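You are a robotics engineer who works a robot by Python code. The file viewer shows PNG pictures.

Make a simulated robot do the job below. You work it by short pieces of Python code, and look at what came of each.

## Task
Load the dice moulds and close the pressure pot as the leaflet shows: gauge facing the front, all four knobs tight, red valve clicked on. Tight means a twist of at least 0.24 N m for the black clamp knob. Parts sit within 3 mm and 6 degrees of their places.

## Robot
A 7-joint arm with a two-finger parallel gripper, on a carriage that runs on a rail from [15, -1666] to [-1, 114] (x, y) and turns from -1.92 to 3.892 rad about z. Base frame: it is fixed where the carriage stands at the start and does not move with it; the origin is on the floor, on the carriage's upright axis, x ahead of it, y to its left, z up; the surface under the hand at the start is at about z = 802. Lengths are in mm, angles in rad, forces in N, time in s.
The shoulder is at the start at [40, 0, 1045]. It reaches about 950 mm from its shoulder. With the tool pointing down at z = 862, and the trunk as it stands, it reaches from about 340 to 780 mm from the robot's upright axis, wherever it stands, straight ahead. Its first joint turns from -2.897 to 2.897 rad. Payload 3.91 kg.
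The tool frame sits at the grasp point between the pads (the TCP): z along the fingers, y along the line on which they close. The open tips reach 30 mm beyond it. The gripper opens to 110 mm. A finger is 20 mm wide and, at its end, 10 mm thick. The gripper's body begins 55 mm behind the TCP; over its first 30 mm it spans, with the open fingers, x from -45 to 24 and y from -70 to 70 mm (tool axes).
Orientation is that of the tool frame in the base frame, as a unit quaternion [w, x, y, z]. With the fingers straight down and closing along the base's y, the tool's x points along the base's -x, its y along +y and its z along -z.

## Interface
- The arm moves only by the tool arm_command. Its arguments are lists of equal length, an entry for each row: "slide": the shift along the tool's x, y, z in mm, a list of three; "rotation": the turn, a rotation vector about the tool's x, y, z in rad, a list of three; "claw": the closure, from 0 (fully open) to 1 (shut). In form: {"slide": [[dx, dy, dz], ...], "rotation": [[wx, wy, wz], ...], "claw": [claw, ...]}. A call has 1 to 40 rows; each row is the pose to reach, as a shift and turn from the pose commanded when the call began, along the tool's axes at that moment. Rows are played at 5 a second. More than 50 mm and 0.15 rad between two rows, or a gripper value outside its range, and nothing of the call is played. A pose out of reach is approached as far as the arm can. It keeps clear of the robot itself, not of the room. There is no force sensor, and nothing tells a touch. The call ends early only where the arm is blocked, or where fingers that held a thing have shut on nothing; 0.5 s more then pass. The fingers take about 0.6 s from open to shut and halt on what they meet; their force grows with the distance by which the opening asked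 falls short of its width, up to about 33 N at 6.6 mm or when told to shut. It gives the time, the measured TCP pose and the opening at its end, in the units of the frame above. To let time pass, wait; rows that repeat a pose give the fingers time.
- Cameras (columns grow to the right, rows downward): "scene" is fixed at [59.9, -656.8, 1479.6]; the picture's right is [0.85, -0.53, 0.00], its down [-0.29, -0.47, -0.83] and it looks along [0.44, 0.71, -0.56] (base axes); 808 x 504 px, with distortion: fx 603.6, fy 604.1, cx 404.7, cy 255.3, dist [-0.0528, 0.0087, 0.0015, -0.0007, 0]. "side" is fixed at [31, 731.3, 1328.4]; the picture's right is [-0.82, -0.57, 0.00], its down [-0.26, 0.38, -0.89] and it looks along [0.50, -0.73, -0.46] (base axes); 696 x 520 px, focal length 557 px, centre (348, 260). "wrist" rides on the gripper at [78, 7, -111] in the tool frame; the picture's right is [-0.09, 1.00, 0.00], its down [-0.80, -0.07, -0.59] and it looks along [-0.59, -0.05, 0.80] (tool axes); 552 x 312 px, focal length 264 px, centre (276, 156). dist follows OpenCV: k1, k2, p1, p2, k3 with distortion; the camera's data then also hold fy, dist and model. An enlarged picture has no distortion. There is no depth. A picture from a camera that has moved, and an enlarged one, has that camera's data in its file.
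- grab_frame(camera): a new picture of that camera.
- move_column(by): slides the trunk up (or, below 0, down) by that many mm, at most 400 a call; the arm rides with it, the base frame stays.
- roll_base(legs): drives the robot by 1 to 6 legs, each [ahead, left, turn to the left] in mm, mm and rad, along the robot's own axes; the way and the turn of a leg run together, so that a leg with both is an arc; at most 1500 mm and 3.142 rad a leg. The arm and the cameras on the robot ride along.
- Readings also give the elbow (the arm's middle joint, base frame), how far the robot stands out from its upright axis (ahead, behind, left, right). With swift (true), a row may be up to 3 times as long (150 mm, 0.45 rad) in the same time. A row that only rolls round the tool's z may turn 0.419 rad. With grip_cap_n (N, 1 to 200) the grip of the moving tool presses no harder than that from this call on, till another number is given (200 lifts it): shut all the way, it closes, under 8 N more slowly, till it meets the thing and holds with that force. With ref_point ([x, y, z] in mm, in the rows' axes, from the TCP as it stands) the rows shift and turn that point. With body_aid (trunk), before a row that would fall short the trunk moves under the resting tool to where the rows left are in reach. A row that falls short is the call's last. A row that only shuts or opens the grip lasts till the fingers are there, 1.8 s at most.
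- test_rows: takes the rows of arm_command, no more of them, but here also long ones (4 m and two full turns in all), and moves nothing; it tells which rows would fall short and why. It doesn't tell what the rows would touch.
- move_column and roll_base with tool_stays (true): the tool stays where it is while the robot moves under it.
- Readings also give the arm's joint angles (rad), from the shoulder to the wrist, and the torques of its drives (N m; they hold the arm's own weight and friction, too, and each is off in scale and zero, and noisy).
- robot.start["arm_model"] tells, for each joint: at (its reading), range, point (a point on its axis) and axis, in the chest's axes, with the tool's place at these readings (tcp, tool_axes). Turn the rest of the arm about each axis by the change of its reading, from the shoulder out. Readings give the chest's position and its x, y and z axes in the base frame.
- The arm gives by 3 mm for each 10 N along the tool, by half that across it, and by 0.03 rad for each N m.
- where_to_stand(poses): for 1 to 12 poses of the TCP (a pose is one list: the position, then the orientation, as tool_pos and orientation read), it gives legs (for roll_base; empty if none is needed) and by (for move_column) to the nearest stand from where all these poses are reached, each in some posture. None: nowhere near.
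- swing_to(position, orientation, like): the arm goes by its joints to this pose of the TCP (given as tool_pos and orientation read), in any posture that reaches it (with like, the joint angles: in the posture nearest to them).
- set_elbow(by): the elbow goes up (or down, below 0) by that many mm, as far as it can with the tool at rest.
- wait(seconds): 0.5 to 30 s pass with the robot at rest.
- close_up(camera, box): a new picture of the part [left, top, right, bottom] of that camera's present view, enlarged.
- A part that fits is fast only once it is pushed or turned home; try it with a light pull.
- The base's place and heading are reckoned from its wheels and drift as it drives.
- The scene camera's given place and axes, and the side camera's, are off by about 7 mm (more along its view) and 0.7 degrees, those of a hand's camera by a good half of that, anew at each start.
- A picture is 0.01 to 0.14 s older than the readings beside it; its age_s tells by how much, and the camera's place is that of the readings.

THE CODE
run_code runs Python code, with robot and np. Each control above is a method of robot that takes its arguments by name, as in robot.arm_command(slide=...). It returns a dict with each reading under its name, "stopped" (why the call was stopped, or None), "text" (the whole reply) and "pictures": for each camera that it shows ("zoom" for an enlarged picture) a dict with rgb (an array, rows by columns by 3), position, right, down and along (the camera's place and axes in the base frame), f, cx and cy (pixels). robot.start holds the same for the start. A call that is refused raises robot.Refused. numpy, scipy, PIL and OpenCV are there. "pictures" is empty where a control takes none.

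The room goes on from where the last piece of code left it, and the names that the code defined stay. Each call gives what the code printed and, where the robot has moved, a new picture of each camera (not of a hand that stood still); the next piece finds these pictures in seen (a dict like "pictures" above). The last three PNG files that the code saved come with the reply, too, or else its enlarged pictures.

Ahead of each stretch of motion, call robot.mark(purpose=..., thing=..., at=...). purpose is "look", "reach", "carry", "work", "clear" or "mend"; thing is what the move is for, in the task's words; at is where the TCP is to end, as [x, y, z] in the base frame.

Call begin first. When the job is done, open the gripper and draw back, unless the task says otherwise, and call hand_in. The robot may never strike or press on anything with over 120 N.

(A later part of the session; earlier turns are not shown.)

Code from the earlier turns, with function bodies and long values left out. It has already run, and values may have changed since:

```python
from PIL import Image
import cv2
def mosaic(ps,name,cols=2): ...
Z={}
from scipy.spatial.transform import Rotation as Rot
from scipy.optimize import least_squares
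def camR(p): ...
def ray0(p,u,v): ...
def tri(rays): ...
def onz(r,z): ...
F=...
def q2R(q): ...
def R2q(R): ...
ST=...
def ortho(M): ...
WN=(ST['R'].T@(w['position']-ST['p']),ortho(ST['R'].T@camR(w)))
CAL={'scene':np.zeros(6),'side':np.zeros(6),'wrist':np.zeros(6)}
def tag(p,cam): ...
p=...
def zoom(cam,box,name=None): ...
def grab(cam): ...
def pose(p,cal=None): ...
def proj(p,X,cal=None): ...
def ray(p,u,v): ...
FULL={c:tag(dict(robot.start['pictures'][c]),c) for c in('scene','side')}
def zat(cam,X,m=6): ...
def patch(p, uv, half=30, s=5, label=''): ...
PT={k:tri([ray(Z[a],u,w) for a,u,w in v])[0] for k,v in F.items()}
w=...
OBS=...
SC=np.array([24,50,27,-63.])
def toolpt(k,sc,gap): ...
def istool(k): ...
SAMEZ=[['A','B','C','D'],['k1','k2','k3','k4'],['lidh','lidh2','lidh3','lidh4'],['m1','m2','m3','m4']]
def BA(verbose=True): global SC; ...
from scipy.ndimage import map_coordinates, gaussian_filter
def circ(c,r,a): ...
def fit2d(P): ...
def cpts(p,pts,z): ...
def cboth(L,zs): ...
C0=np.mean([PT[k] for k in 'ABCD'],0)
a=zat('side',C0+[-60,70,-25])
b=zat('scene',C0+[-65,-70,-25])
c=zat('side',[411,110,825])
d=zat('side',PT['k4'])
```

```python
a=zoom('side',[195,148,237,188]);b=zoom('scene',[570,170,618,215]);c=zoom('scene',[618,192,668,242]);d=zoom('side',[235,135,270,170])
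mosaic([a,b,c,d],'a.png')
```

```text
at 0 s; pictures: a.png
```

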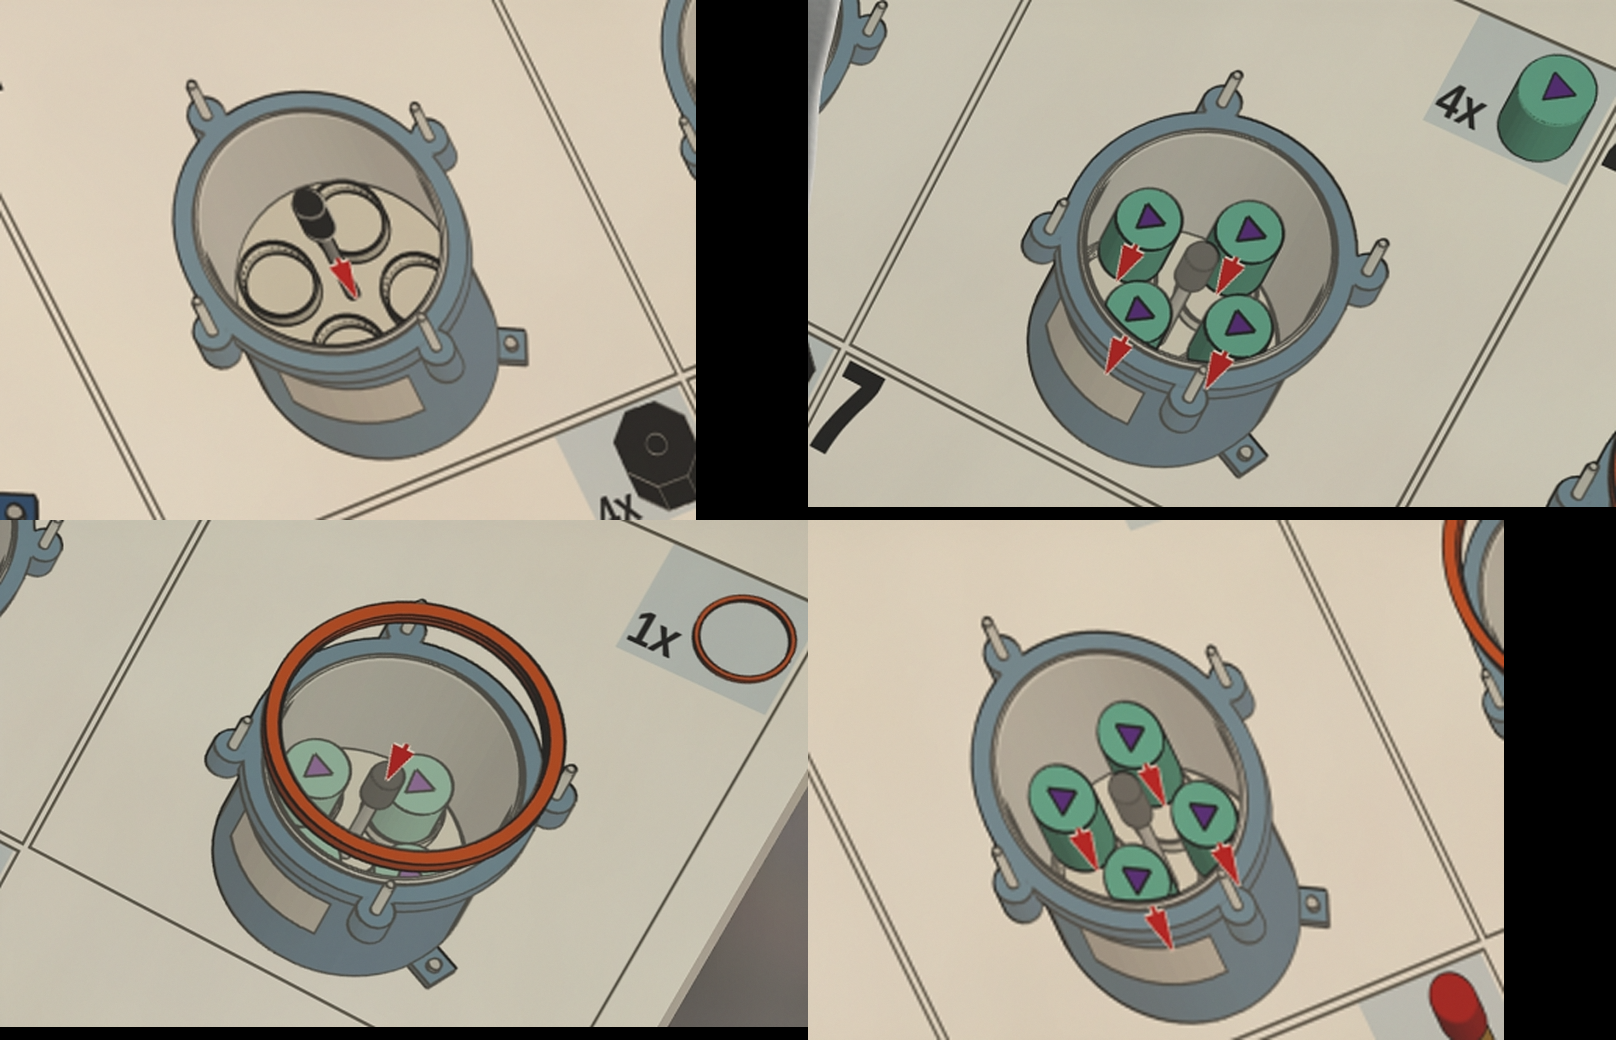

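```python
def edges(p,c,r,a0,a1,n=60,w=5,score=None):
    a=np.radians(np.linspace(a0,a1,n));P=proj(p,circ(c,r,a));P2=proj(p,circ(c,r,a+1e-3));T=P2-P;T/=np.linalg.norm(T,axis=1)[:,None]
    N=np.c_[T[:,1],-T[:,0]];O=proj(p,circ(c,r+1,a))-P;N*=np.sign((N*O).sum(1))[:,None]
    im=gaussian_filter(p['rgb'].astype(float),(0.7,0.7,0));H,W=im.shape[:2]
    if score is not None: im=score(im)[...,None]
    t=np.arange(-w,w+.01,.25);out=[]
    for q,nn in zip(P,N):
        if not(w+1<q[0]<W-w-1 and w+1<q[1]<H-w-1): continue
        L=q+t[:,None]*nn
        v=np.stack([map_coordinates(im[...,k],[L[:,1]-.5,L[:,0]-.5],order=1) for k in range(im.shape[2])],1)
        g=gaussian_filter(np.gradient(v,axis=0),(2,0));g=np.linalg.norm(g,axis=1) if score is None else -g[:,0]
        i=g.argmax()
        if 0<i<len(t)-1: out.append(L[i])
    return np.array(out)
def fitc(L,c,r,fixz=None,fixr=None,w=5,score=None,it=2):
    x=np.array([*c,r],float)
    for _ in range(it):
        E=[(p,edges(p,x[:3],x[3],a0,a1,w=w,score=score)) for p,a0,a1 in L]
        RS=[ray(p,*q) for p,e in E for q in e];O=np.array([q[0] for q in RS]);D=np.array([q[1] for q in RS])
        def res(x):
            P=O+D*((x[2]-O[:,2])/D[:,2])[:,None];rr=list(np.linalg.norm(P[:,:2]-x[:2],axis=1)-x[3])
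            if fixz is not None: rr+=[(x[2]-fixz)*300]
            if fixr is not None: rr+=[(x[3]-fixr)*300]
            return np.array(rr)
        s=least_squares(res,x,loss='soft_l1',f_scale=0.2);x=s.x;w=max(3,w/2)
    return np.r_[x,np.median(np.abs(s.fun))]
def over(p,cs,col=(255,0,0)):
    im=p['rgb'].copy()
    for c in cs:
        P=proj(p,circ(c[:3],c[3],np.linspace(0,2*np.pi,int(np.clip(c[3]*1.5,24,120)))))
        for q in P: cv2.circle(im,(int((q[0]-.5)*16),int((q[1]-.5)*16)),12,col,-1,cv2.LINE_AA,4)
    return im
g_out=fitc([(Z['s_tray'],-130,20),(Z['c_tray'],40,150)],[446,275,811],105);print('gasket out',g_out)
g_in=fitc([(Z['s_tray'],60,200),(Z['c_tray'],170,250)],[446,275,811],92);print('gasket in',g_in)
tr=fitc([(Z['s_tray'],0,270),(Z['c_tray'],130,250)],[446,275,806],84);print('tray',tr)
fl=fitc([(Z['s_pot'],-130,30),(Z['c_pot'],-20,140)],[473,11.5,912],105);print('flange',fl)
lip=fitc([(Z['s_rim'],60,190),(Z['c_rim'],170,300)],[473,11.5,917],88);print('lip in',lip)
print('floor',[(z,np.linalg.norm(onz(ray(Z['c_rim'],480,154),z)[:2]-C0[:2]).round(1)) for z in(804,806,808,810,812)])
green=lambda im:im[...,1]-im[...,0]
purple=lambda im:im[...,2]-im[...,1]
MY={}
for k in ['m1','m2','m3','m4']:
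    for zn in ['s_moulds','c_moulds']:
        p=Z[zn];g=np.arange(-16,16,.1);X,Y=np.meshgrid(g,g);P=np.stack([X+PT[k][0],Y+PT[k][1],np.full_like(X,PT[k][2])],-1);uv=proj(p,P)
        v=map_coordinates(purple(p['rgb'].astype(float)),[uv[...,1]-.5,uv[...,0]-.5],order=1)>10
        z=(X+1j*Y)[v];m=z.mean();ang=np.degrees(np.angle(((z-m)**3).sum()))/3
        print(k,zn,PT[k][:2]+[m.real,m.imag],round(ang,1));MY.setdefault(k,[]).append(ang)
mosaic([over(Z['s_tray'],[g_out,g_in,tr,[*g_out[:2],803,g_out[3]],[*tr[:2],897,11],[*tr[:2],877,11],[497.1,275.4,814,24]]),over(Z['c_rim'],[fl,lip,[*lip[:2],912,91]]),over(Z['s_moulds'],[[*PT[k][:2],z,22] for k in MY for z in(803,839)]),over(Z['s_rim'],[fl,lip,[*lip[:2],912,91]])],'a.png')
```

```text
gasket out [446.26 274.93 810.48 104.54   0.02]
gasket in [446.16 275.03 809.32  92.23   0.06]
tray [446.29 274.85 806.7   83.57   0.05]
flange [472.91  11.46 912.1  105.35   0.14]
lip in [473.04  11.5  916.12  87.33   0.09]
floor [(804, np.float64(94.8)), (806, np.float64(92.2)), (808, np.float64(89.6)), (810, np.float64(87.0)), (812, np.float64(84.3))]
m1 s_moulds [687.36 342.1 ] -25.8
m1 c_moulds [686.98 342.51] -25.9
m2 s_moulds [593.67 350.71] -56.7
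m2 c_moulds [592.67 350.6 ] -57.0
m3 s_moulds [607.46 248.68] -50.7
m3 c_moulds [606.76 248.64] -50.6
m4 s_moulds [634.1  164.54] 44.7
m4 c_moulds [626.82 163.92] 3.1
at 0 s; pictures: a.png
```

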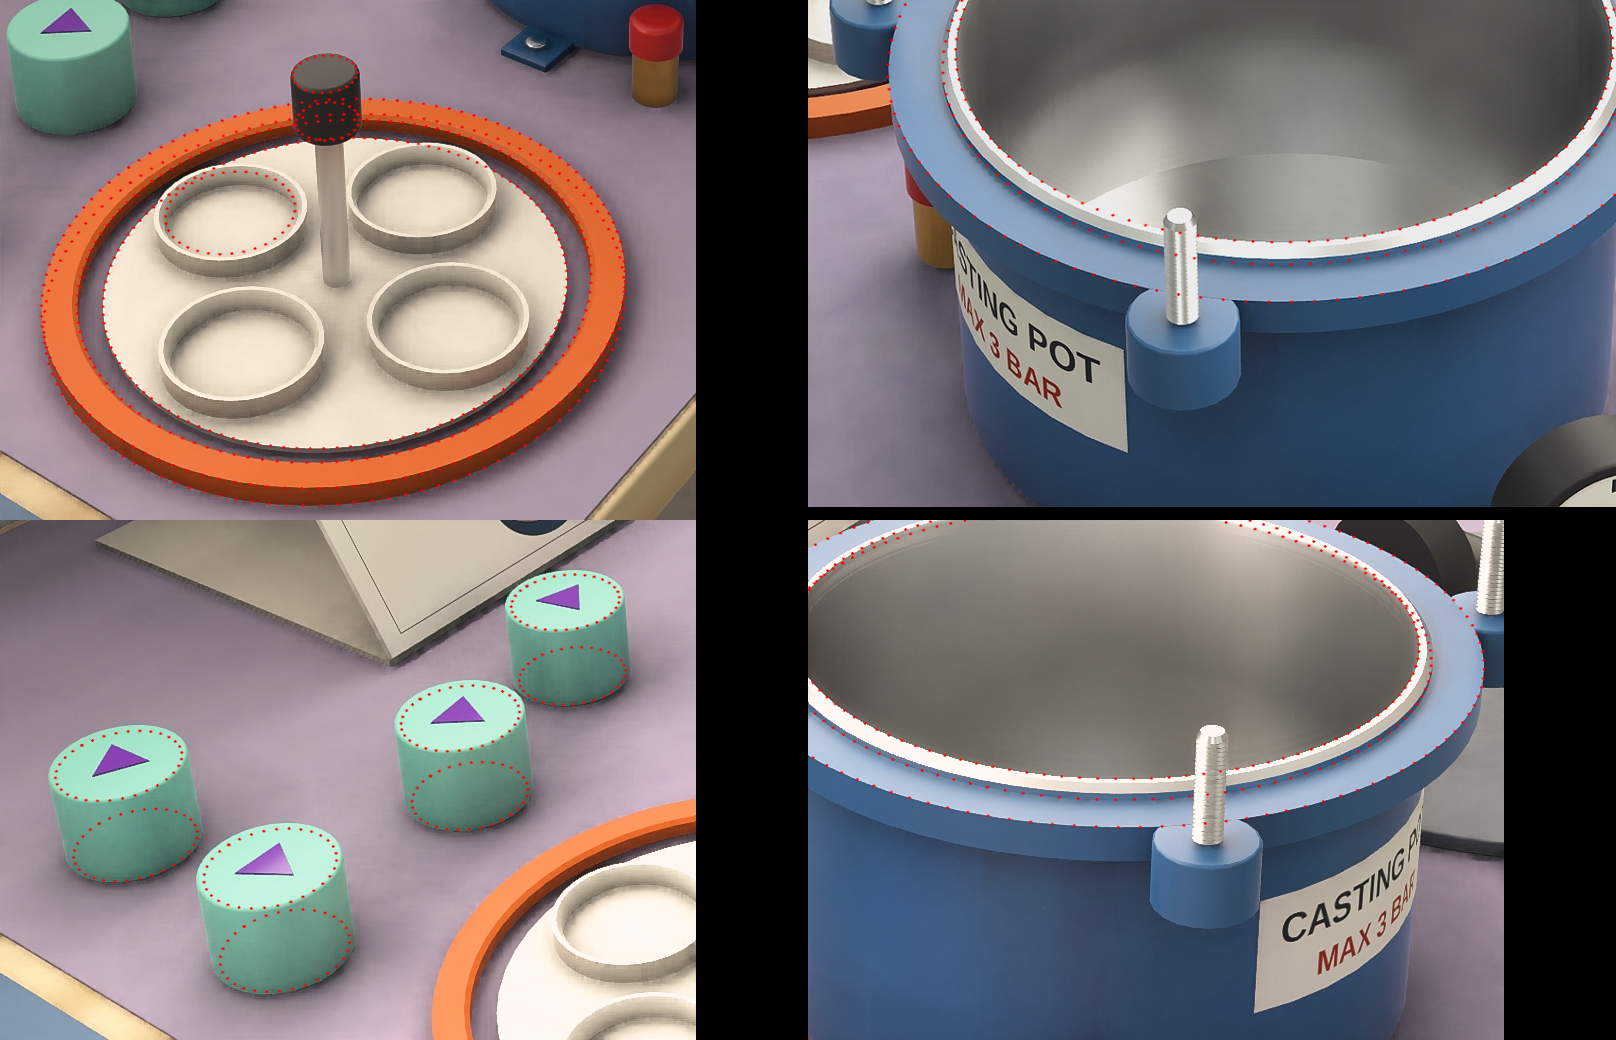

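```python
RD=np.diag([-1.,1,-1])
def Ry(deg): return Rot.from_euler('z',deg,degrees=True).as_matrix()@RD
CMD={'p':np.array([450.5,-223.2,1202.6]),'R':RD.copy(),'yaw':0.,'gap':110.,'tilt':np.zeros(2)}
LOG=[]
def Rof(yaw,tilt): return Rot.from_rotvec([np.radians(tilt[0]),np.radians(tilt[1]),0]).as_matrix()@Ry(yaw)
def upd(r,show=True):
    ST.update(p=np.array(r['tool_pos'],float),R=q2R(r['orientation']),gap=r['finger_gap'],r=r)
    e=np.degrees(Rot.from_matrix(ST['R']@CMD['R'].T).as_rotvec());LOG.append((CMD['p'].copy(),CMD['yaw'],ST['p'].copy(),e,r['joint torques']))
    if show: print('t',r['time'],'cmd',CMD['p'],round(CMD['yaw'],1),'err',ST['p']-CMD['p'],e,'gap',r['finger_gap'],'stop',r['stopped'],'\n  q',r['joint angles'],'tau',r['joint torques'])
def cur(): return np.r_[CMD['p'],CMD['yaw'],CMD['gap'],CMD['tilt']]
def rows(S):
    return dict(slide=[(CMD['R'].T@(s[:3]-CMD['p'])).tolist() for s in S],rotation=rotvecs(S),claw=[float(np.clip(1-s[4]/110,0,1)) for s in S])
def rotvecs(S):
    out=[];prev=np.zeros(3)
    for s in S:
        v=Rot.from_matrix(CMD['R'].T@Rof(s[3],s[5:7])).as_rotvec();n=np.linalg.norm(v)
        if n>1e-6:
            v2=v/n*(n-2*np.pi)
            if np.linalg.norm(v2-prev)<np.linalg.norm(v-prev): v=v2
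        out.append(v.tolist());prev=v
    return out
def path(wps,v=42,w=8.0,blend=40,acc=14,vend=None):
    # wps: dicts p,yaw,gap,tilt,v ; rounded corners, smooth speed
    W=[cur()];V=[]
    for q in wps:
        s=W[-1].copy()
        if 'p' in q: s[:3]=q['p']
        if 'z' in q: s[2]=q['z']
        if 'yaw' in q: s[3]=q['yaw']
        if 'gap' in q: s[4]=q['gap']
        if 'tilt' in q: s[5:7]=q['tilt']
        W.append(s);V.append(q.get('v',v))
    def L(a,b): return max(np.linalg.norm(a[:3]-b[:3]),np.linalg.norm((a-b)[[3,5,6]])*v/w,1e-6)
    D=[W[0]];DV=[V[0]]
    for i in range(1,len(W)):
        a=D[-1];b=W[i]
        if i<len(W)-1:
            l1,l2=L(W[i-1],b),L(b,W[i+1]);bl=wps[i-1].get('b',blend)
            e=b+(W[i-1]-b)*min(bl/l1,.5);f=b+(W[i+1]-b)*min(bl/l2,.5)
        else: e=b
        for t in np.linspace(0,1,200)[1:]: D.append(a+(e-a)*t);DV.append(V[i-1])
        if i<len(W)-1:
            for t in np.linspace(0,1,100)[1:]: D.append((1-t)**2*e+2*t*(1-t)*b+t*t*f);DV.append(V[i-1]+(V[i]-V[i-1])*t)
    D=np.array(D);ds=np.array([L(D[i],D[i+1]) for i in range(len(D)-1)]);sp=np.array(DV,float);sp[0]=min(sp[0],3);sp[-1]=min(sp[-1],2)
    for i in range(len(ds)): sp[i+1]=min(sp[i+1],np.sqrt(sp[i]**2+2*acc*ds[i]))
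    for i in range(len(ds))[::-1]: sp[i]=min(sp[i],np.sqrt(sp[i+1]**2+2*acc*ds[i]))
    T=np.r_[0,np.cumsum(2*ds/(sp[1:]+sp[:-1]))];n=max(1,int(np.ceil(T[-1])))
    return [np.array([np.interp(t,T,D[:,k]) for k in range(7)]) for t in np.linspace(0,T[-1],n+1)[1:]]
def play(S,show=True,**kw):
    assert len(S)<=40,len(S)
    r=robot.arm_command(**rows(S),**kw);s=S[-1]
    CMD.update(p=s[:3].copy(),yaw=float(s[3]),gap=float(s[4]),tilt=s[5:7].copy(),R=Rof(s[3],s[5:7]))
    upd(r,show)
    if r['stopped']: print(r['text']);raise RuntimeError('stopped')
    return r
def withgap(S,g):
    s=(S[-1] if len(S) else cur()).copy();s[4]=g;return list(S)+[s]
def mark(pu,th,at): robot.mark(purpose=pu,thing=th,at=[float(x) for x in at])
S=path([dict(p=[446.3,274.8,1060],gap=55,b=110),dict(z=945)])
print(len(S),robot.test_rows(**rows(S))['text'])
mark('reach','mould tray',[446.3,274.8,905])
r=play(S);print(r['text'])
w=r['pictures']['wrist'];print(ST['R'].T@(w['position']-ST['p']));print(np.array2string(ST['R'].T@camR(w),precision=4))
```

```text
18 every row is in reach
t 4.1 cmd [446.3 274.8 945. ] 0.0 err [ 1.  -0.7  0.2] [ 0.    0.   -0.11] gap 56.6 stop None 
  q [-0.223, 0.501, 0.468, 1.864, -0.293, 0.846, 0.838] tau [2.1, -15.75, 1.27, -6.73, -0.17, 0.09, -0.27]
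time: 4.1
tool_pos: [447.3, 274.1, 945.2]
orientation: [0.0, 0.001, 1.0, 0.0]
finger_gap: 56.6
joint angles: [-0.223, 0.501, 0.468, 1.864, -0.293, 0.846, 0.838]
joint torques: [2.1, -15.75, 1.27, -6.73, -0.17, 0.09, -0.27]
elbow: [241.8, 65.8, 1363.9]
joints allow a turn about the tool's z of: [3.316, -4.538]
trunk travel left (down, up): [-490.0, 100.0]
robot x, y, heading: [-1.9, 1.7, 0.0]
stands out: [506.0, 209.0, 334.0, 1877.0]
chest position: [0.2, -0.7, 1044.2]
chest axes: [[1.0, 0.0, 0.0001], [0.0, 1.0, 0.0], [-0.0001, 0.0, 1.0]]
Traceback (most recent call last):
  File "code10", line 64, in <module>
    w=r['pictures']['wrist'];print(ST['R'].T@(w['position']-ST['p']));print(np.array2string(ST['R'].T@camR(w),precision=4))
      ~~~~~~~~~~~~~^^^^^^^^^
KeyError: 'wrist'
at 4 s; pictures: scene, wrist, side
```

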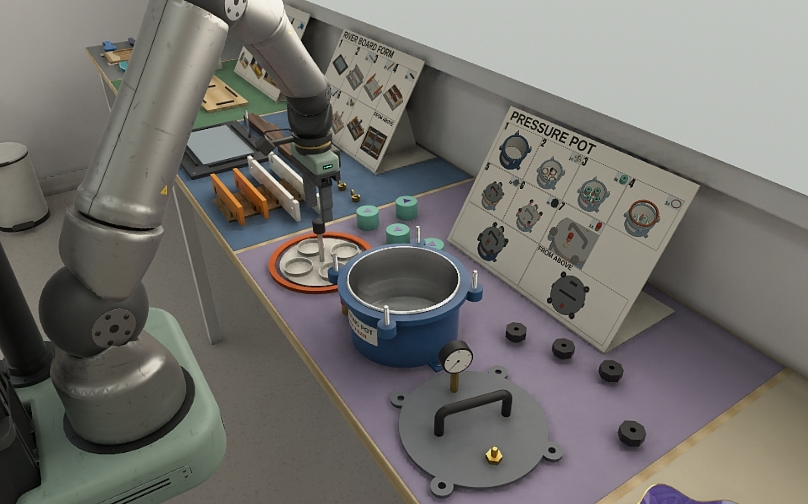

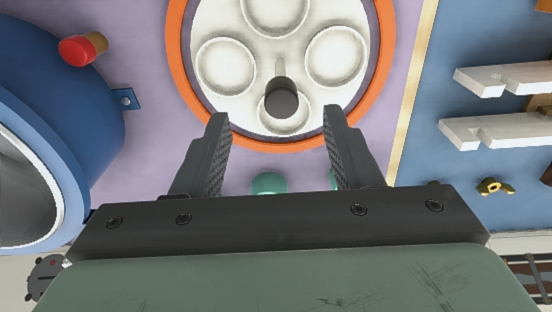

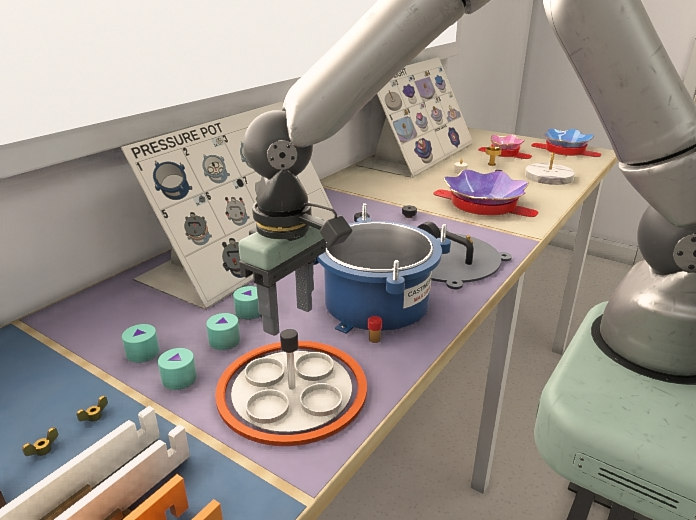

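```python
w=grab('wrist');print(ST['R'].T@(w['position']-ST['p']));print(np.array2string(ST['R'].T@camR(w),precision=4))
def TW(k): return ST['p']+ST['R']@toolpt(k,SC,ST['gap'])
a=zat('scene',ST['p']+[0,0,15]);b=zat('side',ST['p']+[0,0,15],4)
ims=[patch(p,proj(p,TW(k)),half=20,s=5,label=k) for p in(a,b) for k in('s1','s2','s3','s4','t++','t+-','t-+','t--')]
mosaic(ims,'a.png',8)
c=zoom('wrist',[150,0,420,160]);d=zoom('wrist',[30,20,200,120])
mosaic([a,b,over(c,[g_out,tr,[*tr[:2],897,11]]),d],'b.png')
Z['c_g1'],Z['s_g1'],Z['w_g1'],Z['w_valve']=a,b,c,d
```

```text
[  76.71    7.05 -111.6 ]
[[-0.087  -0.8009 -0.5924]
 [ 0.9962 -0.0691 -0.053 ]
 [ 0.0015 -0.5948  0.8039]]
at 4 s; pictures: a.png, b.png
```

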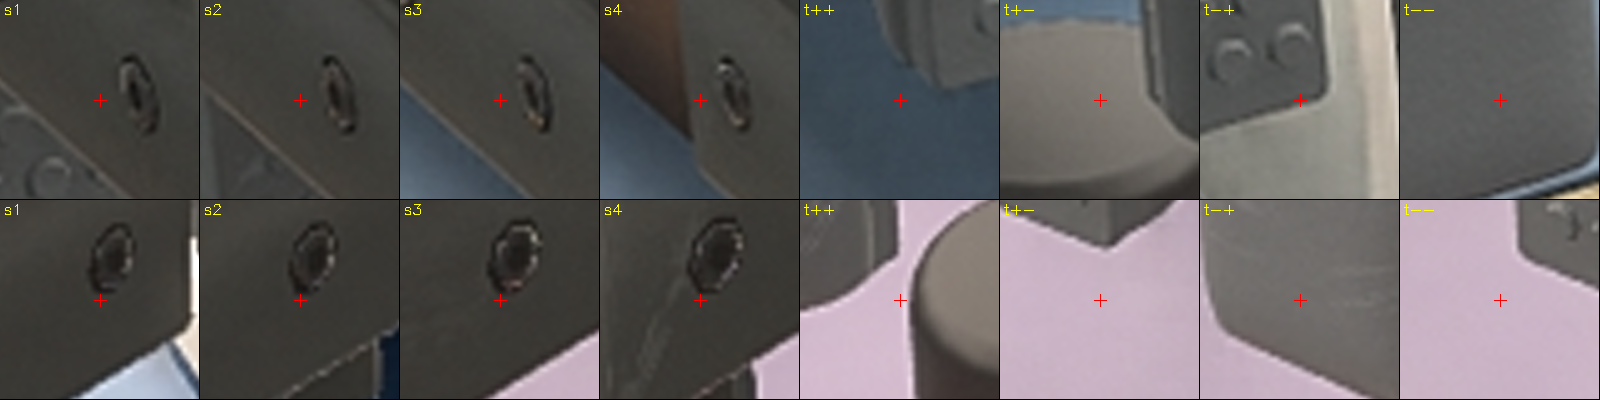

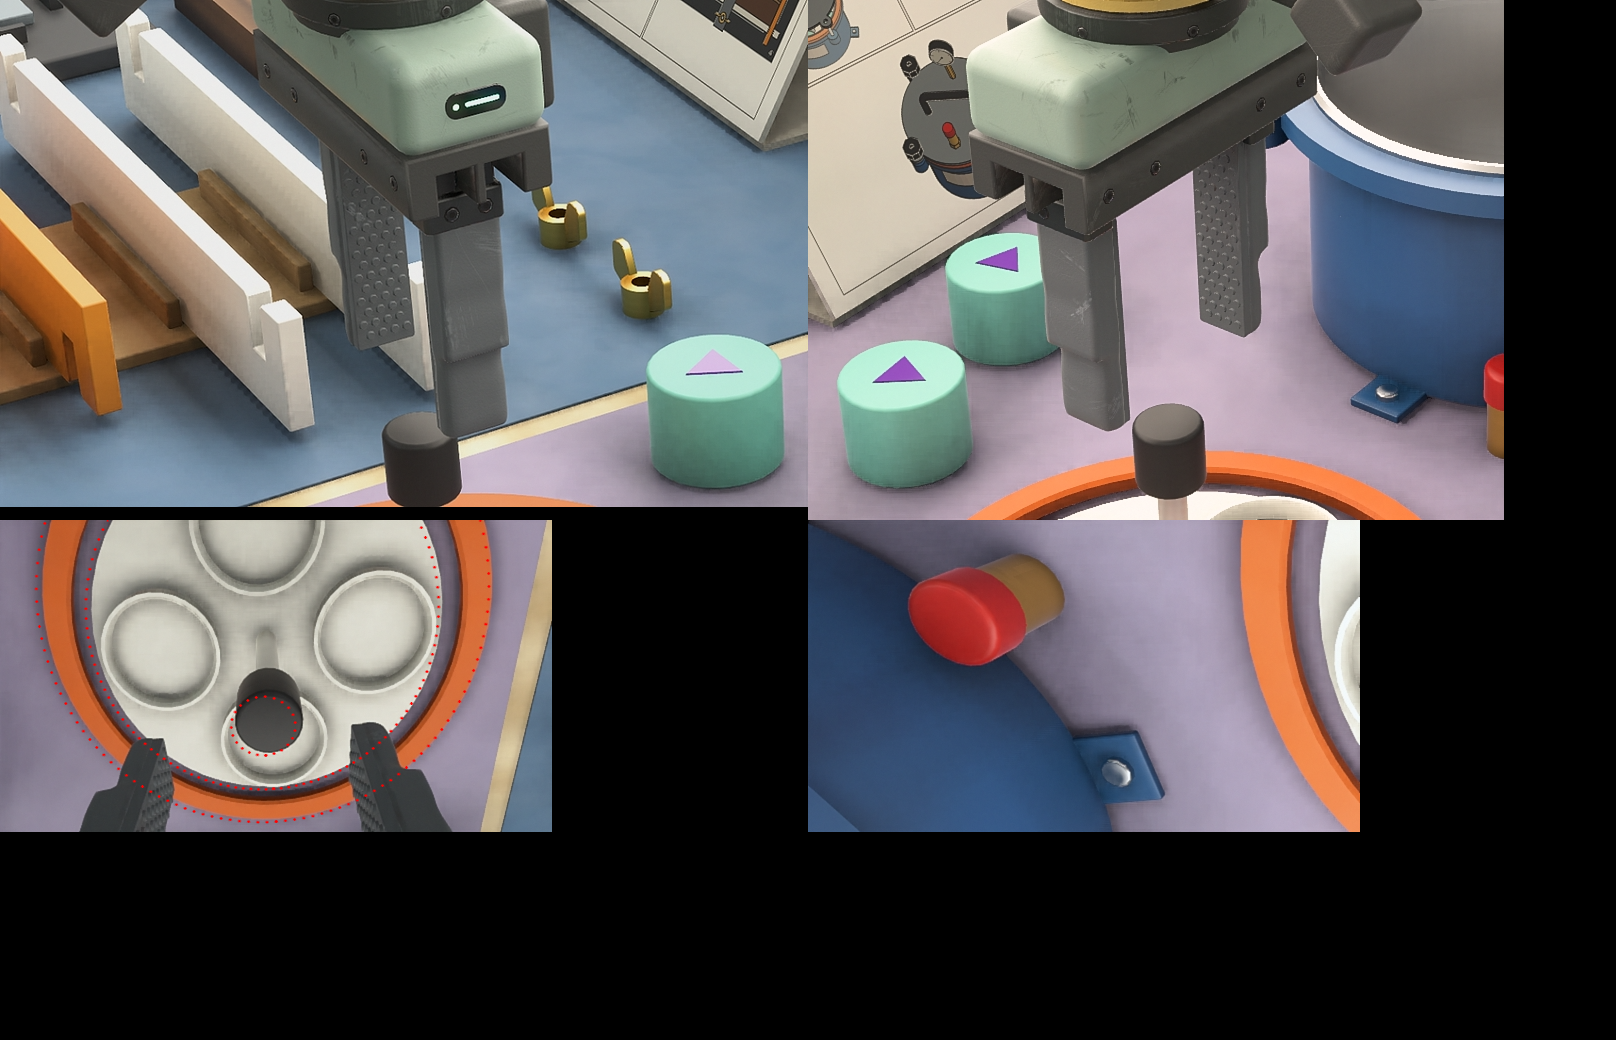

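```python
def addp(p,k,xy,sig=1.5,X=None,half=20,s=5):
    X=TW(k) if istool(k) else PT[k]
    uv=proj(p,X)+(np.array(xy,float)%(2*half*s)-half*s)/s;OBS.append((p,k,uv[0],uv[1],sig))
for k,xy in [('s1',(138,94)),('s2',(338,95)),('s3',(535,95)),('s4',(735,94)),('t++',(940,91)),('t-+',(1328,96))]: addp(Z['c_g1'],k,xy)
for k,xy in [('s1',(113,259)),('s2',(314,258)),('s3',(516,256)),('s4',(717,255)),('t++',(899,258)),('t+-',(1108,249)),('t--',(1518,254))]: addp(Z['s_g1'],k,xy)
PT['p+y']=np.array([445.7,325.5,814]);PT['p-y']=np.array([446.7,224,814]);PT['p+x']=np.array([497,275,814]);PT['p-x']=np.array([395,274,814]);PT['bolt']=np.array([473,113,809]);PT['valve']=np.array([412,112,840]);PT['gc']=g_out[:3].copy()
# centres of fitted circles, one view at a time, as point observations
def cobs(p,k,r,a0,a1,w=6,sig=0.7):
    c=fitc([(p,a0,a1)],PT[k],r,fixz=PT[k][2],w=w,it=3);uv=proj(p,c[:3]);OBS.append((p,k,uv[0],uv[1],sig));print(p['cam'],k,c)
cobs(Z['s_tray'],'gc',104.5,-150,40);cobs(Z['c_tray'],'gc',104.5,20,160);cobs(Z['w_g1'],'gc',104.5,-110,110,w=10)
OBS+=[(Z['w_g1'],'traytop',269.5,202,1.5),(Z['s_g1'],'traytop',361,424.5,1.5),(Z['c_g1'],'traytop',420.5,431,1.5),
(Z['w_valve'],'bolt',309,254,3),(Z['s_g1'],'bolt',579,391,2),(Z['w_valve'],'valve',146,96,4),(Z['s_valve'],'valve',337,202,2)]
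BA()
def remeasure():
    global g_out,tr,lip,fl
    g_out=fitc([(Z['s_tray'],-130,20),(Z['c_tray'],40,150)],PT['gc'],104.5,w=4);print('gasket out',g_out)
    tr=fitc([(Z['s_tray'],0,270),(Z['c_tray'],130,250)],PT['gc']-[0,0,3.8],83.5,w=4);print('tray',tr)
    C0=np.mean([PT[k] for k in 'ABCD'],0);print('studs',C0)
    lip=fitc([(Z['s_rim'],60,190),(Z['c_rim'],170,300)],C0-[0,0,26.9],87.3,w=4);print('lip in',lip)
remeasure()
```

```text
side gc [446.34 274.86 810.48 104.5    0.01]
scene gc [446.16 275.19 810.48 104.27   0.01]
wrist gc [445.11 277.05 810.48 103.57   0.02]
scene [1.35 2.45 1.74] [ 0.19 -0.17  0.45]
side [-1.97  0.5   1.94] [-0.13 -0.15 -0.25]
wrist [-1.65 -1.2  -3.66] [-0.13  0.22 -0.22]
SC [ 22.73  45.92  25.16 -63.82] rms 0.5153522742467725
 bad 61 scene t-+ [ 2.4  -4.02]
{'A': [553.6, -66.5, 941.6], 'B': [552.1, 93.8, 941.6], 'C': [391.8, 92.3, 941.6], 'D': [393.3, -68.0, 941.6], 'bolt': [470.8, 116.1, 808.1], 'gc': [445.0, 277.4, 808.8], 'k1': [618.3, -104.3, 822.9], 'k2': [655.8, -176.5, 822.9], 'k3': [681.8, -253.8, 822.9], 'k4': [613.7, -353.7, 822.9], 'lidh': [383.9, -119.4, 807.9], 'lidh2': [349.0, -275.9, 807.9], 'lidh3': [505.5, -310.8, 807.9], 'lidh4': [540.4, -154.3, 807.9], 'm1': [686.0, 345.5, 838.7], 'm2': [592.2, 353.6, 838.7], 'm3': [606.1, 251.5, 838.7], 'm4': [633.1, 166.9, 838.7], 'nip': [430.5, -278.9, 829.3], 'traytop': [445.2, 277.1, 895.6], 'valve': [411.3, 115.6, 842.5]}
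gasket out [444.79 277.51 808.77 104.86   0.02]
tray [444.95 277.41 804.86  83.89   0.09]
studs [472.67  12.9  941.61]
lip in [472.59  12.87 914.6   87.76   0.08]
at 4 s; pictures: none, as the robot has not moved
```

```python
CMD['p']=CMD['p']+[0.75,-0.7,-0.1]
POT=np.array([472.6,12.9])
mark('reach','mould tray',[445,277.4,906])
S=path([dict(p=[445,277.4,906],gap=36,v=20)])
play(withgap(S,0),grip_cap_n=30)
assert 17<ST['gap']<24
mark('carry','mould tray',[*POT,913])
play(path([dict(z=1085,b=55),dict(p=[*POT,1085],b=35),dict(z=1030,v=20)]))
a=zat('scene',[*POT,950],4);b=zat('side',[*POT,950],4)
c0=np.r_[POT,804.9+124]
print(fitc([(a,130,330),(b,40,230)],c0,84,w=10,it=3))
mosaic([over(a,[[*c0,84]]),over(b,[[*c0,84]])],'a.png')
def toolpatches(name='b.png',keys=('s1','s2','s3','s4','t++','t+-','t-+','t--')):
    a=zat('scene',ST['p']+[0,0,15],4.5);b=zat('side',ST['p']+[0,0,15],4.5)
    mosaic([patch(p,proj(p,TW(k)),half=20,s=5,label=k) for p in(a,b) for k in keys],name,len(keys));return a,b
ta,tb=toolpatches()
```

```text
t 5.5 cmd [445.  277.4 906. ] 0.0 err [-0.9 -0.4  0.2] [-0.11  0.   -0.11] gap 23.1 stop None 
  q [-0.264, 0.565, 0.431, 1.888, -0.333, 0.761, 0.88] tau [1.84, -17.57, 1.52, -6.12, 0.0, 0.14, -0.28]
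t 8.9 cmd [ 472.6   12.9 1030. ] 0.0 err [ 0.   0.1 -1.5] [-0.11  0.11 -0.11] gap 23.1 stop None 
  q [0.281, 0.22, 0.356, 1.972, -0.094, 0.967, 0.12] tau [0.2, -14.09, 0.15, -7.41, -0.04, -0.03, -0.18]
[473.75  13.42 927.66  84.96   0.28]
at 9 s; pictures: scene, wrist, side, a.png, b.png
```

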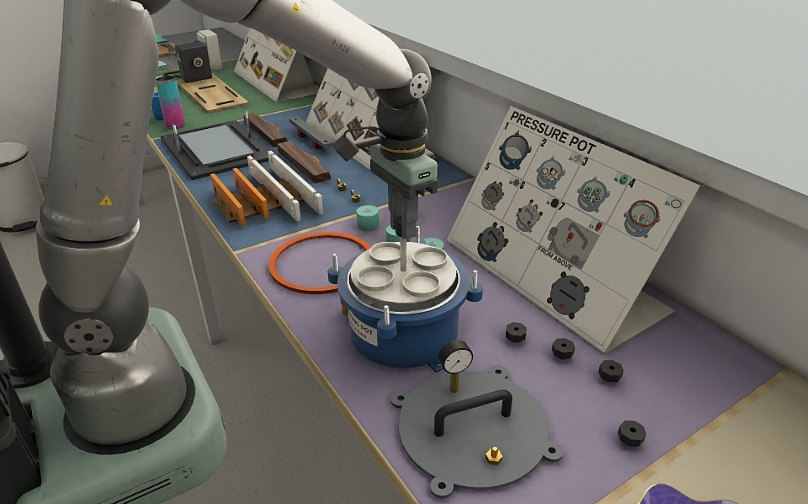

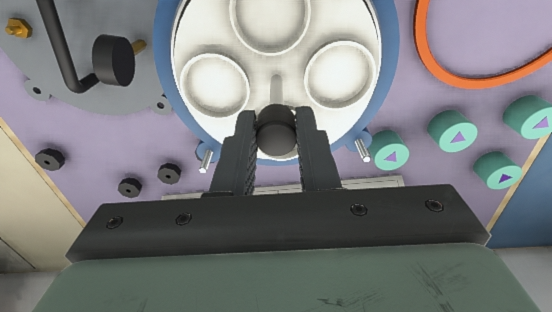

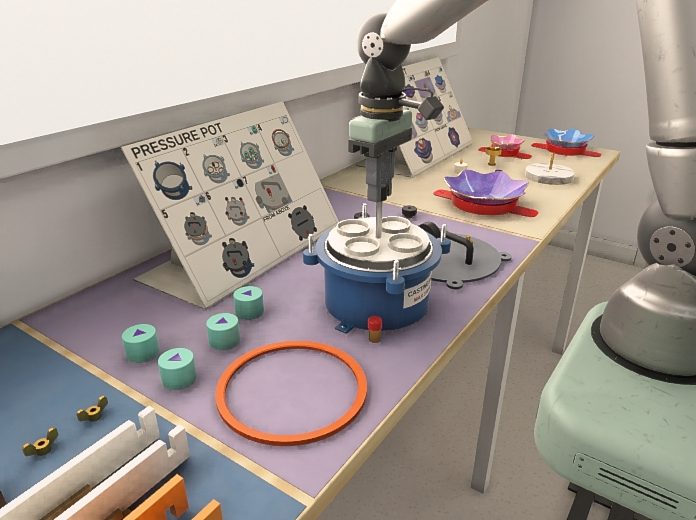

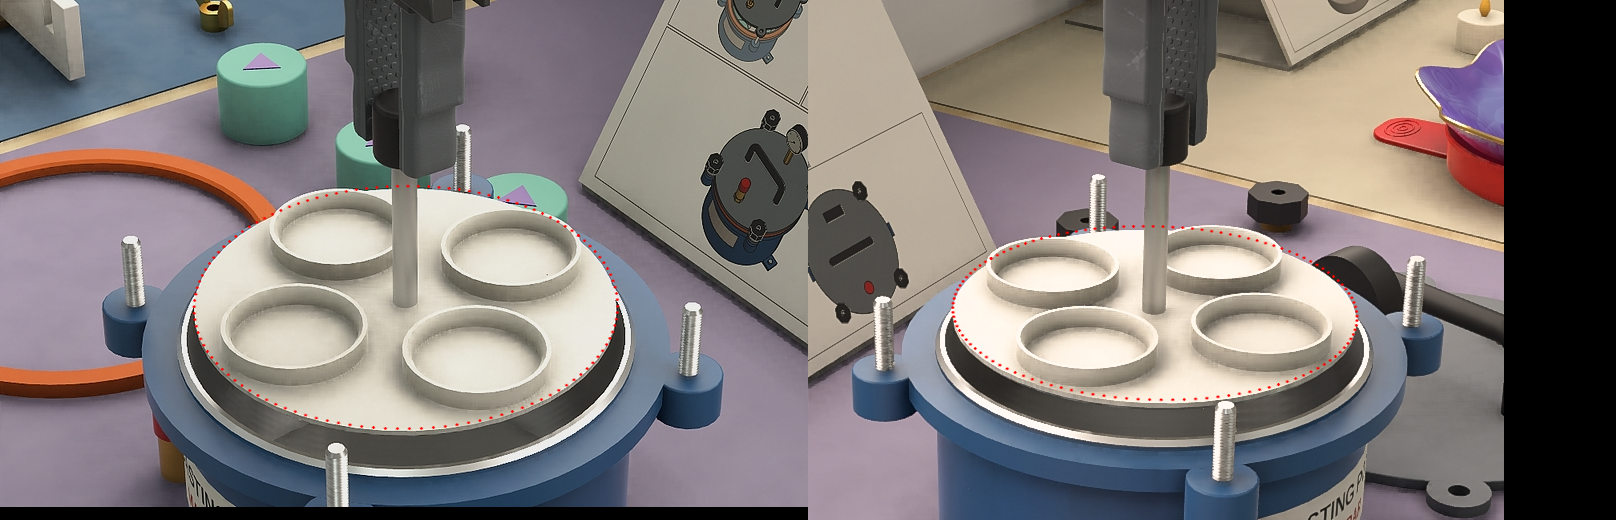

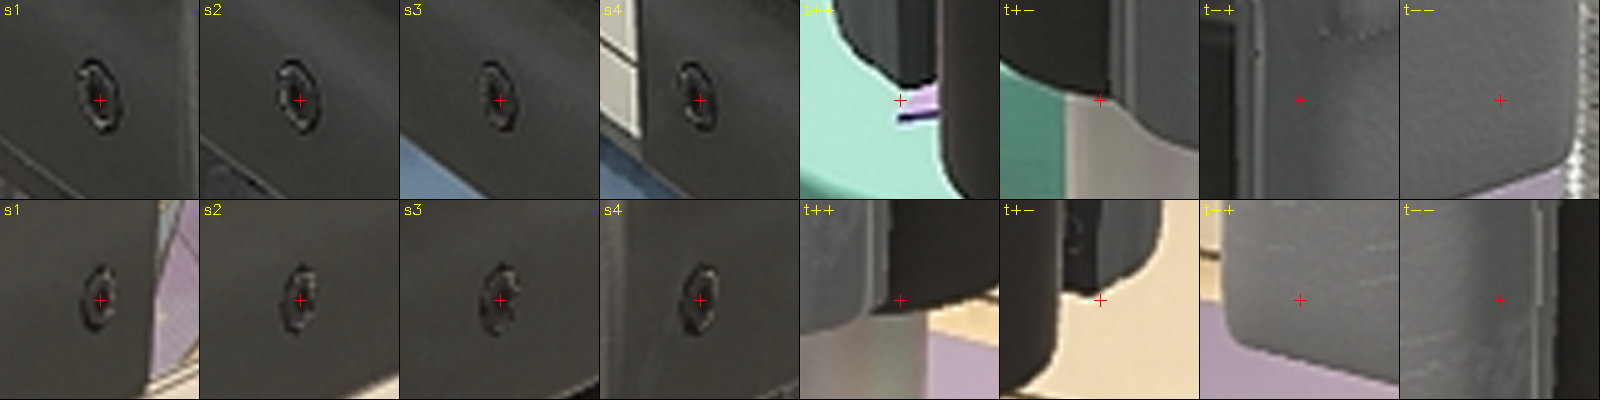

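```python
for k,xy in [('s1',(99,96)),('s2',(298,96)),('s3',(498,96)),('s4',(697,96))]: addp(ta,k,xy)
for k,xy in [('s1',(99,299)),('s2',(299,300)),('s3',(499,300)),('s4',(699,300))]: addp(tb,k,xy)
ps=[]
for an in(0,90,180,270):
    c0=np.r_[POT+[0.7,0.3]+51*np.array([np.cos(np.radians(an+.6)),np.sin(np.radians(an+.6))]),935.3]
    ci=fitc([(a,170,310),(b,60,190)],c0,25.7,w=4,it=3);print(an,ci);ps.append(ci)
ps=np.array(ps);print(ps.mean(0),np.degrees(np.arctan2(*(ps[0]-ps[2])[[1,0]])),np.degrees(np.arctan2(*(ps[1]-ps[3])[[1,0]]))-90)
print('pot yaw',np.degrees(np.arctan2(*(PT['A']-PT['D'])[[1,0]])))
print('floor',[(z,np.linalg.norm(onz(ray(Z['c_rim'],480,154),z)[:2]-POT).round(1)) for z in(806,807,808,809,810)])
MP={}
for k in ['m1','m2','m3','m4']:
    rs=[]
    for zn in ['s_moulds','c_moulds']:
        p=Z[zn];g=np.arange(-13,13,.1);X,Y=np.meshgrid(g,g);P=np.stack([X+PT[k][0],Y+PT[k][1],np.full_like(X,PT[k][2])],-1);uv=proj(p,P)
        im=p['rgb'].astype(float)
        v=map_coordinates(im[...,0]-im[...,1],[uv[...,1]-.5,uv[...,0]-.5],order=1)>-5
        z=(X+1j*Y)[v];m=z.mean();ang=np.degrees(np.angle(((z-m)**3).sum()))/3
        rs.append([*(PT[k][:2]+[m.real,m.imag]),ang])
    print(k,np.array(rs));MP[k]=np.mean(rs,0)
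mosaic([over(a,ps),over(b,ps),over(Z['s_moulds'],[[*MP[k][:2],z,24] for k in MY for z in(802,836.5)]),over(Z['c_moulds'],[[*MP[k][:2],z,24] for k in MY for z in(802,836.5)])],'a.png')
```

```text
0 [523.44  13.65 935.06  27.97   0.13]
90 [472.1   64.29 935.29  28.14   0.09]
180 [421.73  12.81 935.24  28.02   0.09]
270 [472.84 -37.8  934.95  27.61   0.11]
[472.52  13.24 935.14  27.93   0.1 ] 0.4757282137985328 0.4139793573263262
pot yaw 0.5421599326844718
floor [(806, np.float64(90.0)), (807, np.float64(88.7)), (808, np.float64(87.4)), (809, np.float64(86.1)), (810, np.float64(84.8))]
m1 [[686.56 345.26 -25.73]
 [686.59 345.75 -25.81]]
m2 [[592.62 353.69 -56.63]
 [592.1  354.07 -57.  ]]
m3 [[606.69 251.29 -50.58]
 [606.36 251.54 -50.46]]
m4 [[633.52 166.81  44.66]
 [632.88 167.22  44.66]]
at 9 s; pictures: a.png
```

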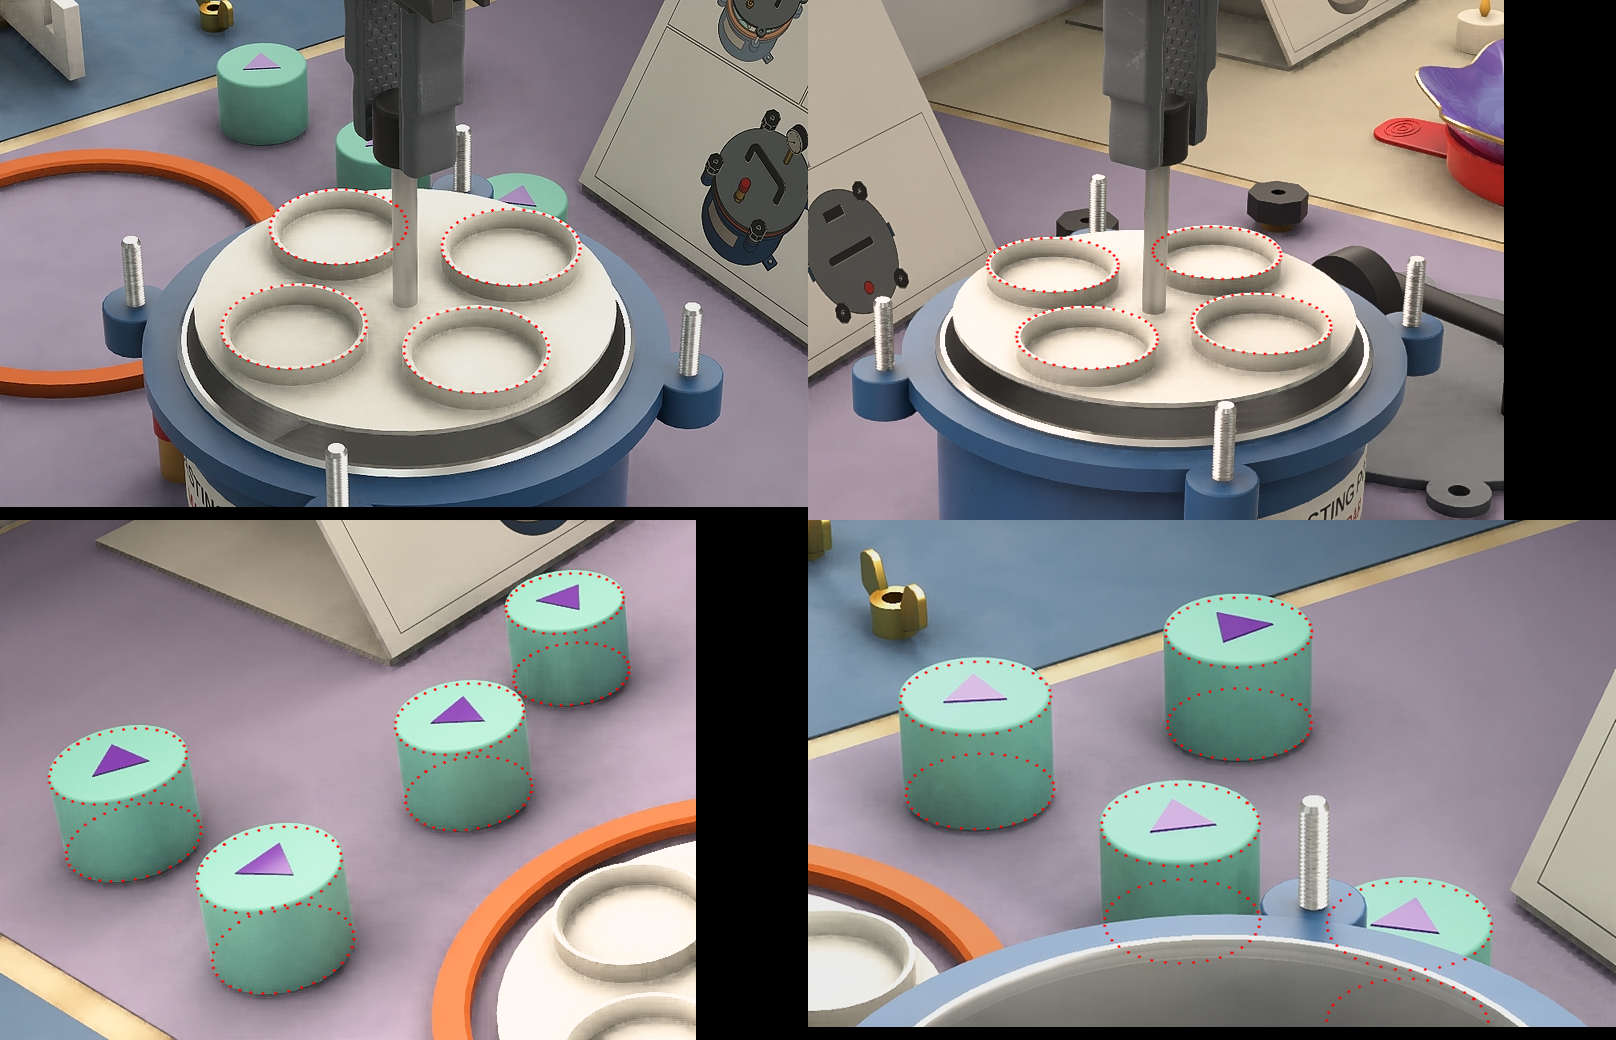

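```python
mark('carry','mould tray',[*POT,912.5])
play(path([dict(p=[472.7,12.7,930],v=22),dict(z=912.5,v=7)]))
mark('clear','mould tray',[*POT,912.5])
play(withgap([],45))
w=zoom('wrist',[100,0,460,200]);a=zat('scene',[*POT,880],4)
pk=[[*(POT+51*np.array([np.cos(np.radians(an+.5)),np.sin(np.radians(an+.5))])),819.3,28.2] for an in(0,90,180,270)]
for c in pk[1:]: print(fitc([(w,-60 if c is pk[2] else 90,60 if c is pk[2] else 270)],c[:3],28.2,fixz=819.3,w=4))
mosaic([over(w,pk),over(a,pk)],'a.png')
```

```text
t 10.7 cmd [472.7  12.7 912.5] 0.0 err [-1.  -0.3  2.4] [-0.11  0.11 -0.11] gap 23.1 stop None 
  q [0.222, 0.414, 0.298, 2.086, -0.195, 0.67, 0.206] tau [-0.41, -12.03, 0.25, -5.03, 0.07, -0.54, -0.01]
t 11.3 cmd [472.7  12.7 912.5] 0.0 err [-1.5  0.7 -0.7] [-0.11  0.11 -0.11] gap 45.0 stop None 
  q [0.222, 0.417, 0.297, 2.087, -0.197, 0.667, 0.208] tau [0.65, -15.9, -0.18, -6.11, -0.09, -0.13, -0.13]
[471.32  63.71 819.3   28.55   0.04]
[420.17  12.04 819.3   28.94   0.04]
[471.86 -38.42 819.3   28.47   0.02]
at 11 s; pictures: scene, wrist, side, a.png
```

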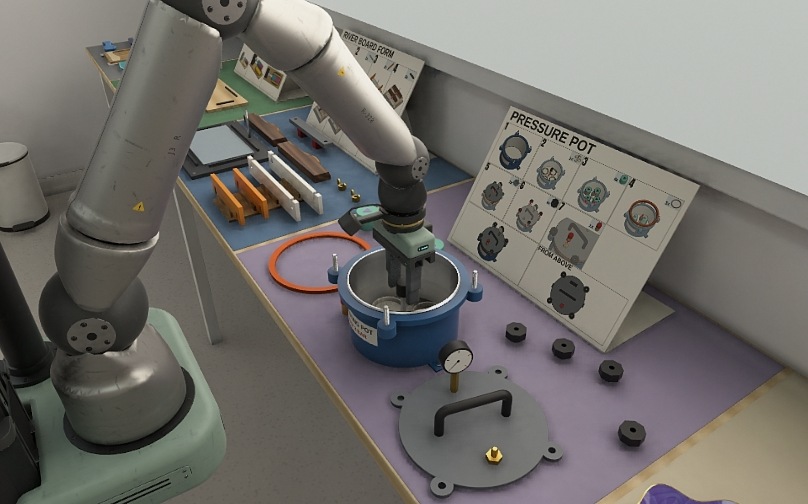

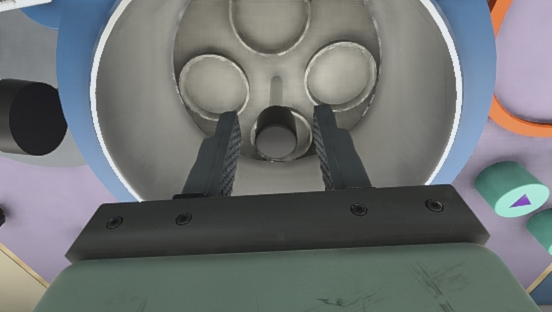

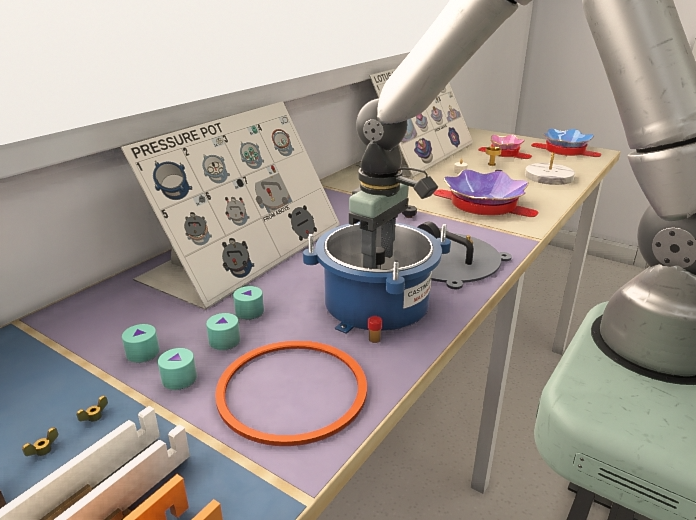

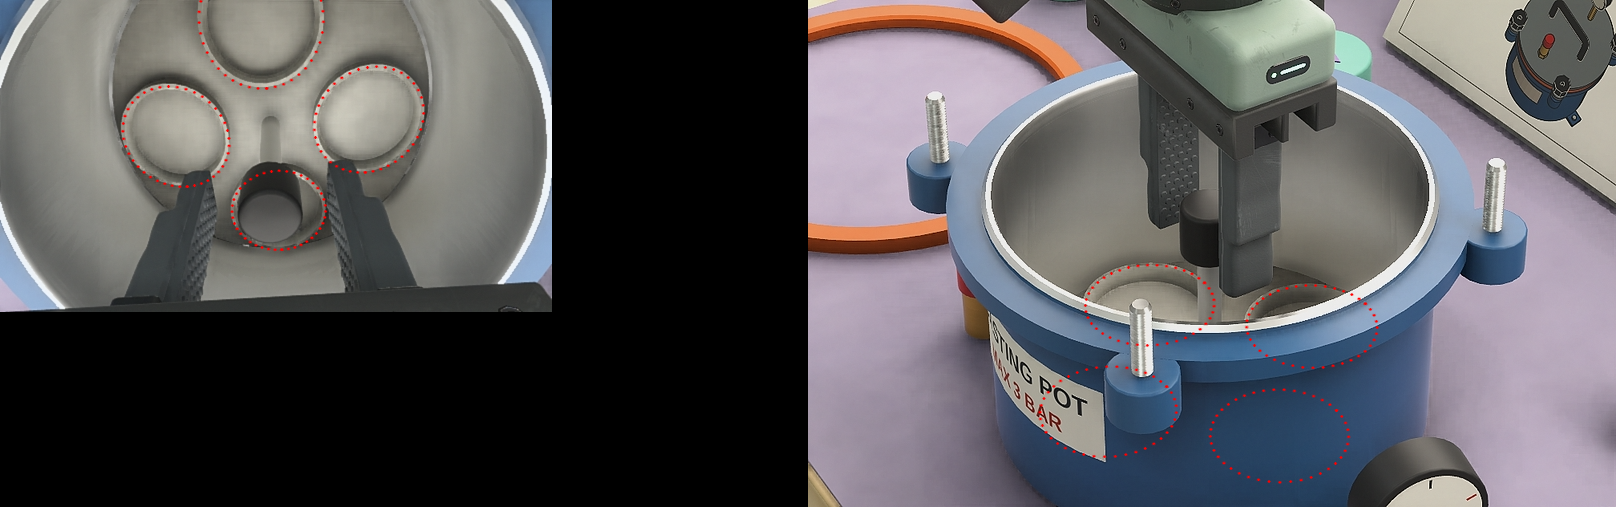

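```python
CMD['p']=CMD['p']+[-0.5,0,0]
print('leaflet corners',onz(ray(Z['s_moulds'],390,139),803),onz(ray(Z['c_knobs'],503,148),803),tri([ray(FULL['side'],122,148),ray(FULL['scene'],511,106)]))
def mreach(k,yaw,zt=1000):
    m=MP[k][:2]
    mark('reach','dice mould',[*m,853.5])
    S=path([dict(z=zt,b=35),dict(p=[*m,zt],yaw=yaw,gap=66,b=70),dict(z=880,b=5),dict(z=853.5,v=16)])
    t=robot.test_rows(**rows(S))['text'];print(len(S),t);assert 'every row' in t
    play(S)
mreach('m4',-15.3)
a=zat('scene',[*POT,880],5);b=zat('side',[*POT,900],5);w=zoom('wrist',[170,40,390,180])
kn=fitc([(a,-40,150),(b,-140,30)],[471.6,12.7,902],11.2,w=5,fixr=11.3);print(kn)
for c,a0,a1 in((pk[1],0,170),(pk[0],30,150)): print(fitc([(a,a0,a1)],[*c[:2],820.8],28.2,fixz=820.8,fixr=28.2,w=4))
mc=fitc([(w,-60,60)],[*MP['m4'][:2],836.5],24,fixz=836.5,fixr=23.8,w=8);print(mc,MP['m4'])
mosaic([over(a,[kn]),over(b,[kn]),over(w,[[*MP['m4'][:2],z,24] for z in(802,836.5)]),zat('side',ST['p'],5)],'a.png')
```

```text
leaflet corners [702.64 204.36 803.  ] [ 717.27 -210.91  803.  ] (array([ 847.67,  212.08, 1063.38]), [0.2, 0.2])
14 every row is in reach
t 14.6 cmd [633.2  167.01 853.5 ] -15.3 err [0.7  0.29 0.7 ] [-0.1   0.13  0.24] gap 66.2 stop None 
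  q [-0.122, 0.894, 0.246, 1.386, -0.244, 0.897, 0.695] tau [0.99, -23.13, 0.74, -7.04, -0.01, -0.13, -0.22]
[471.85  13.13 904.09  11.3    0.13]
[471.21  64.24 820.8   28.2    0.07]
[522.48  13.63 820.8   28.2    0.05]
[634.03 166.41 836.5   23.8    0.  ] [633.2  167.01  44.66]
at 15 s; pictures: scene, wrist, side, a.png
```

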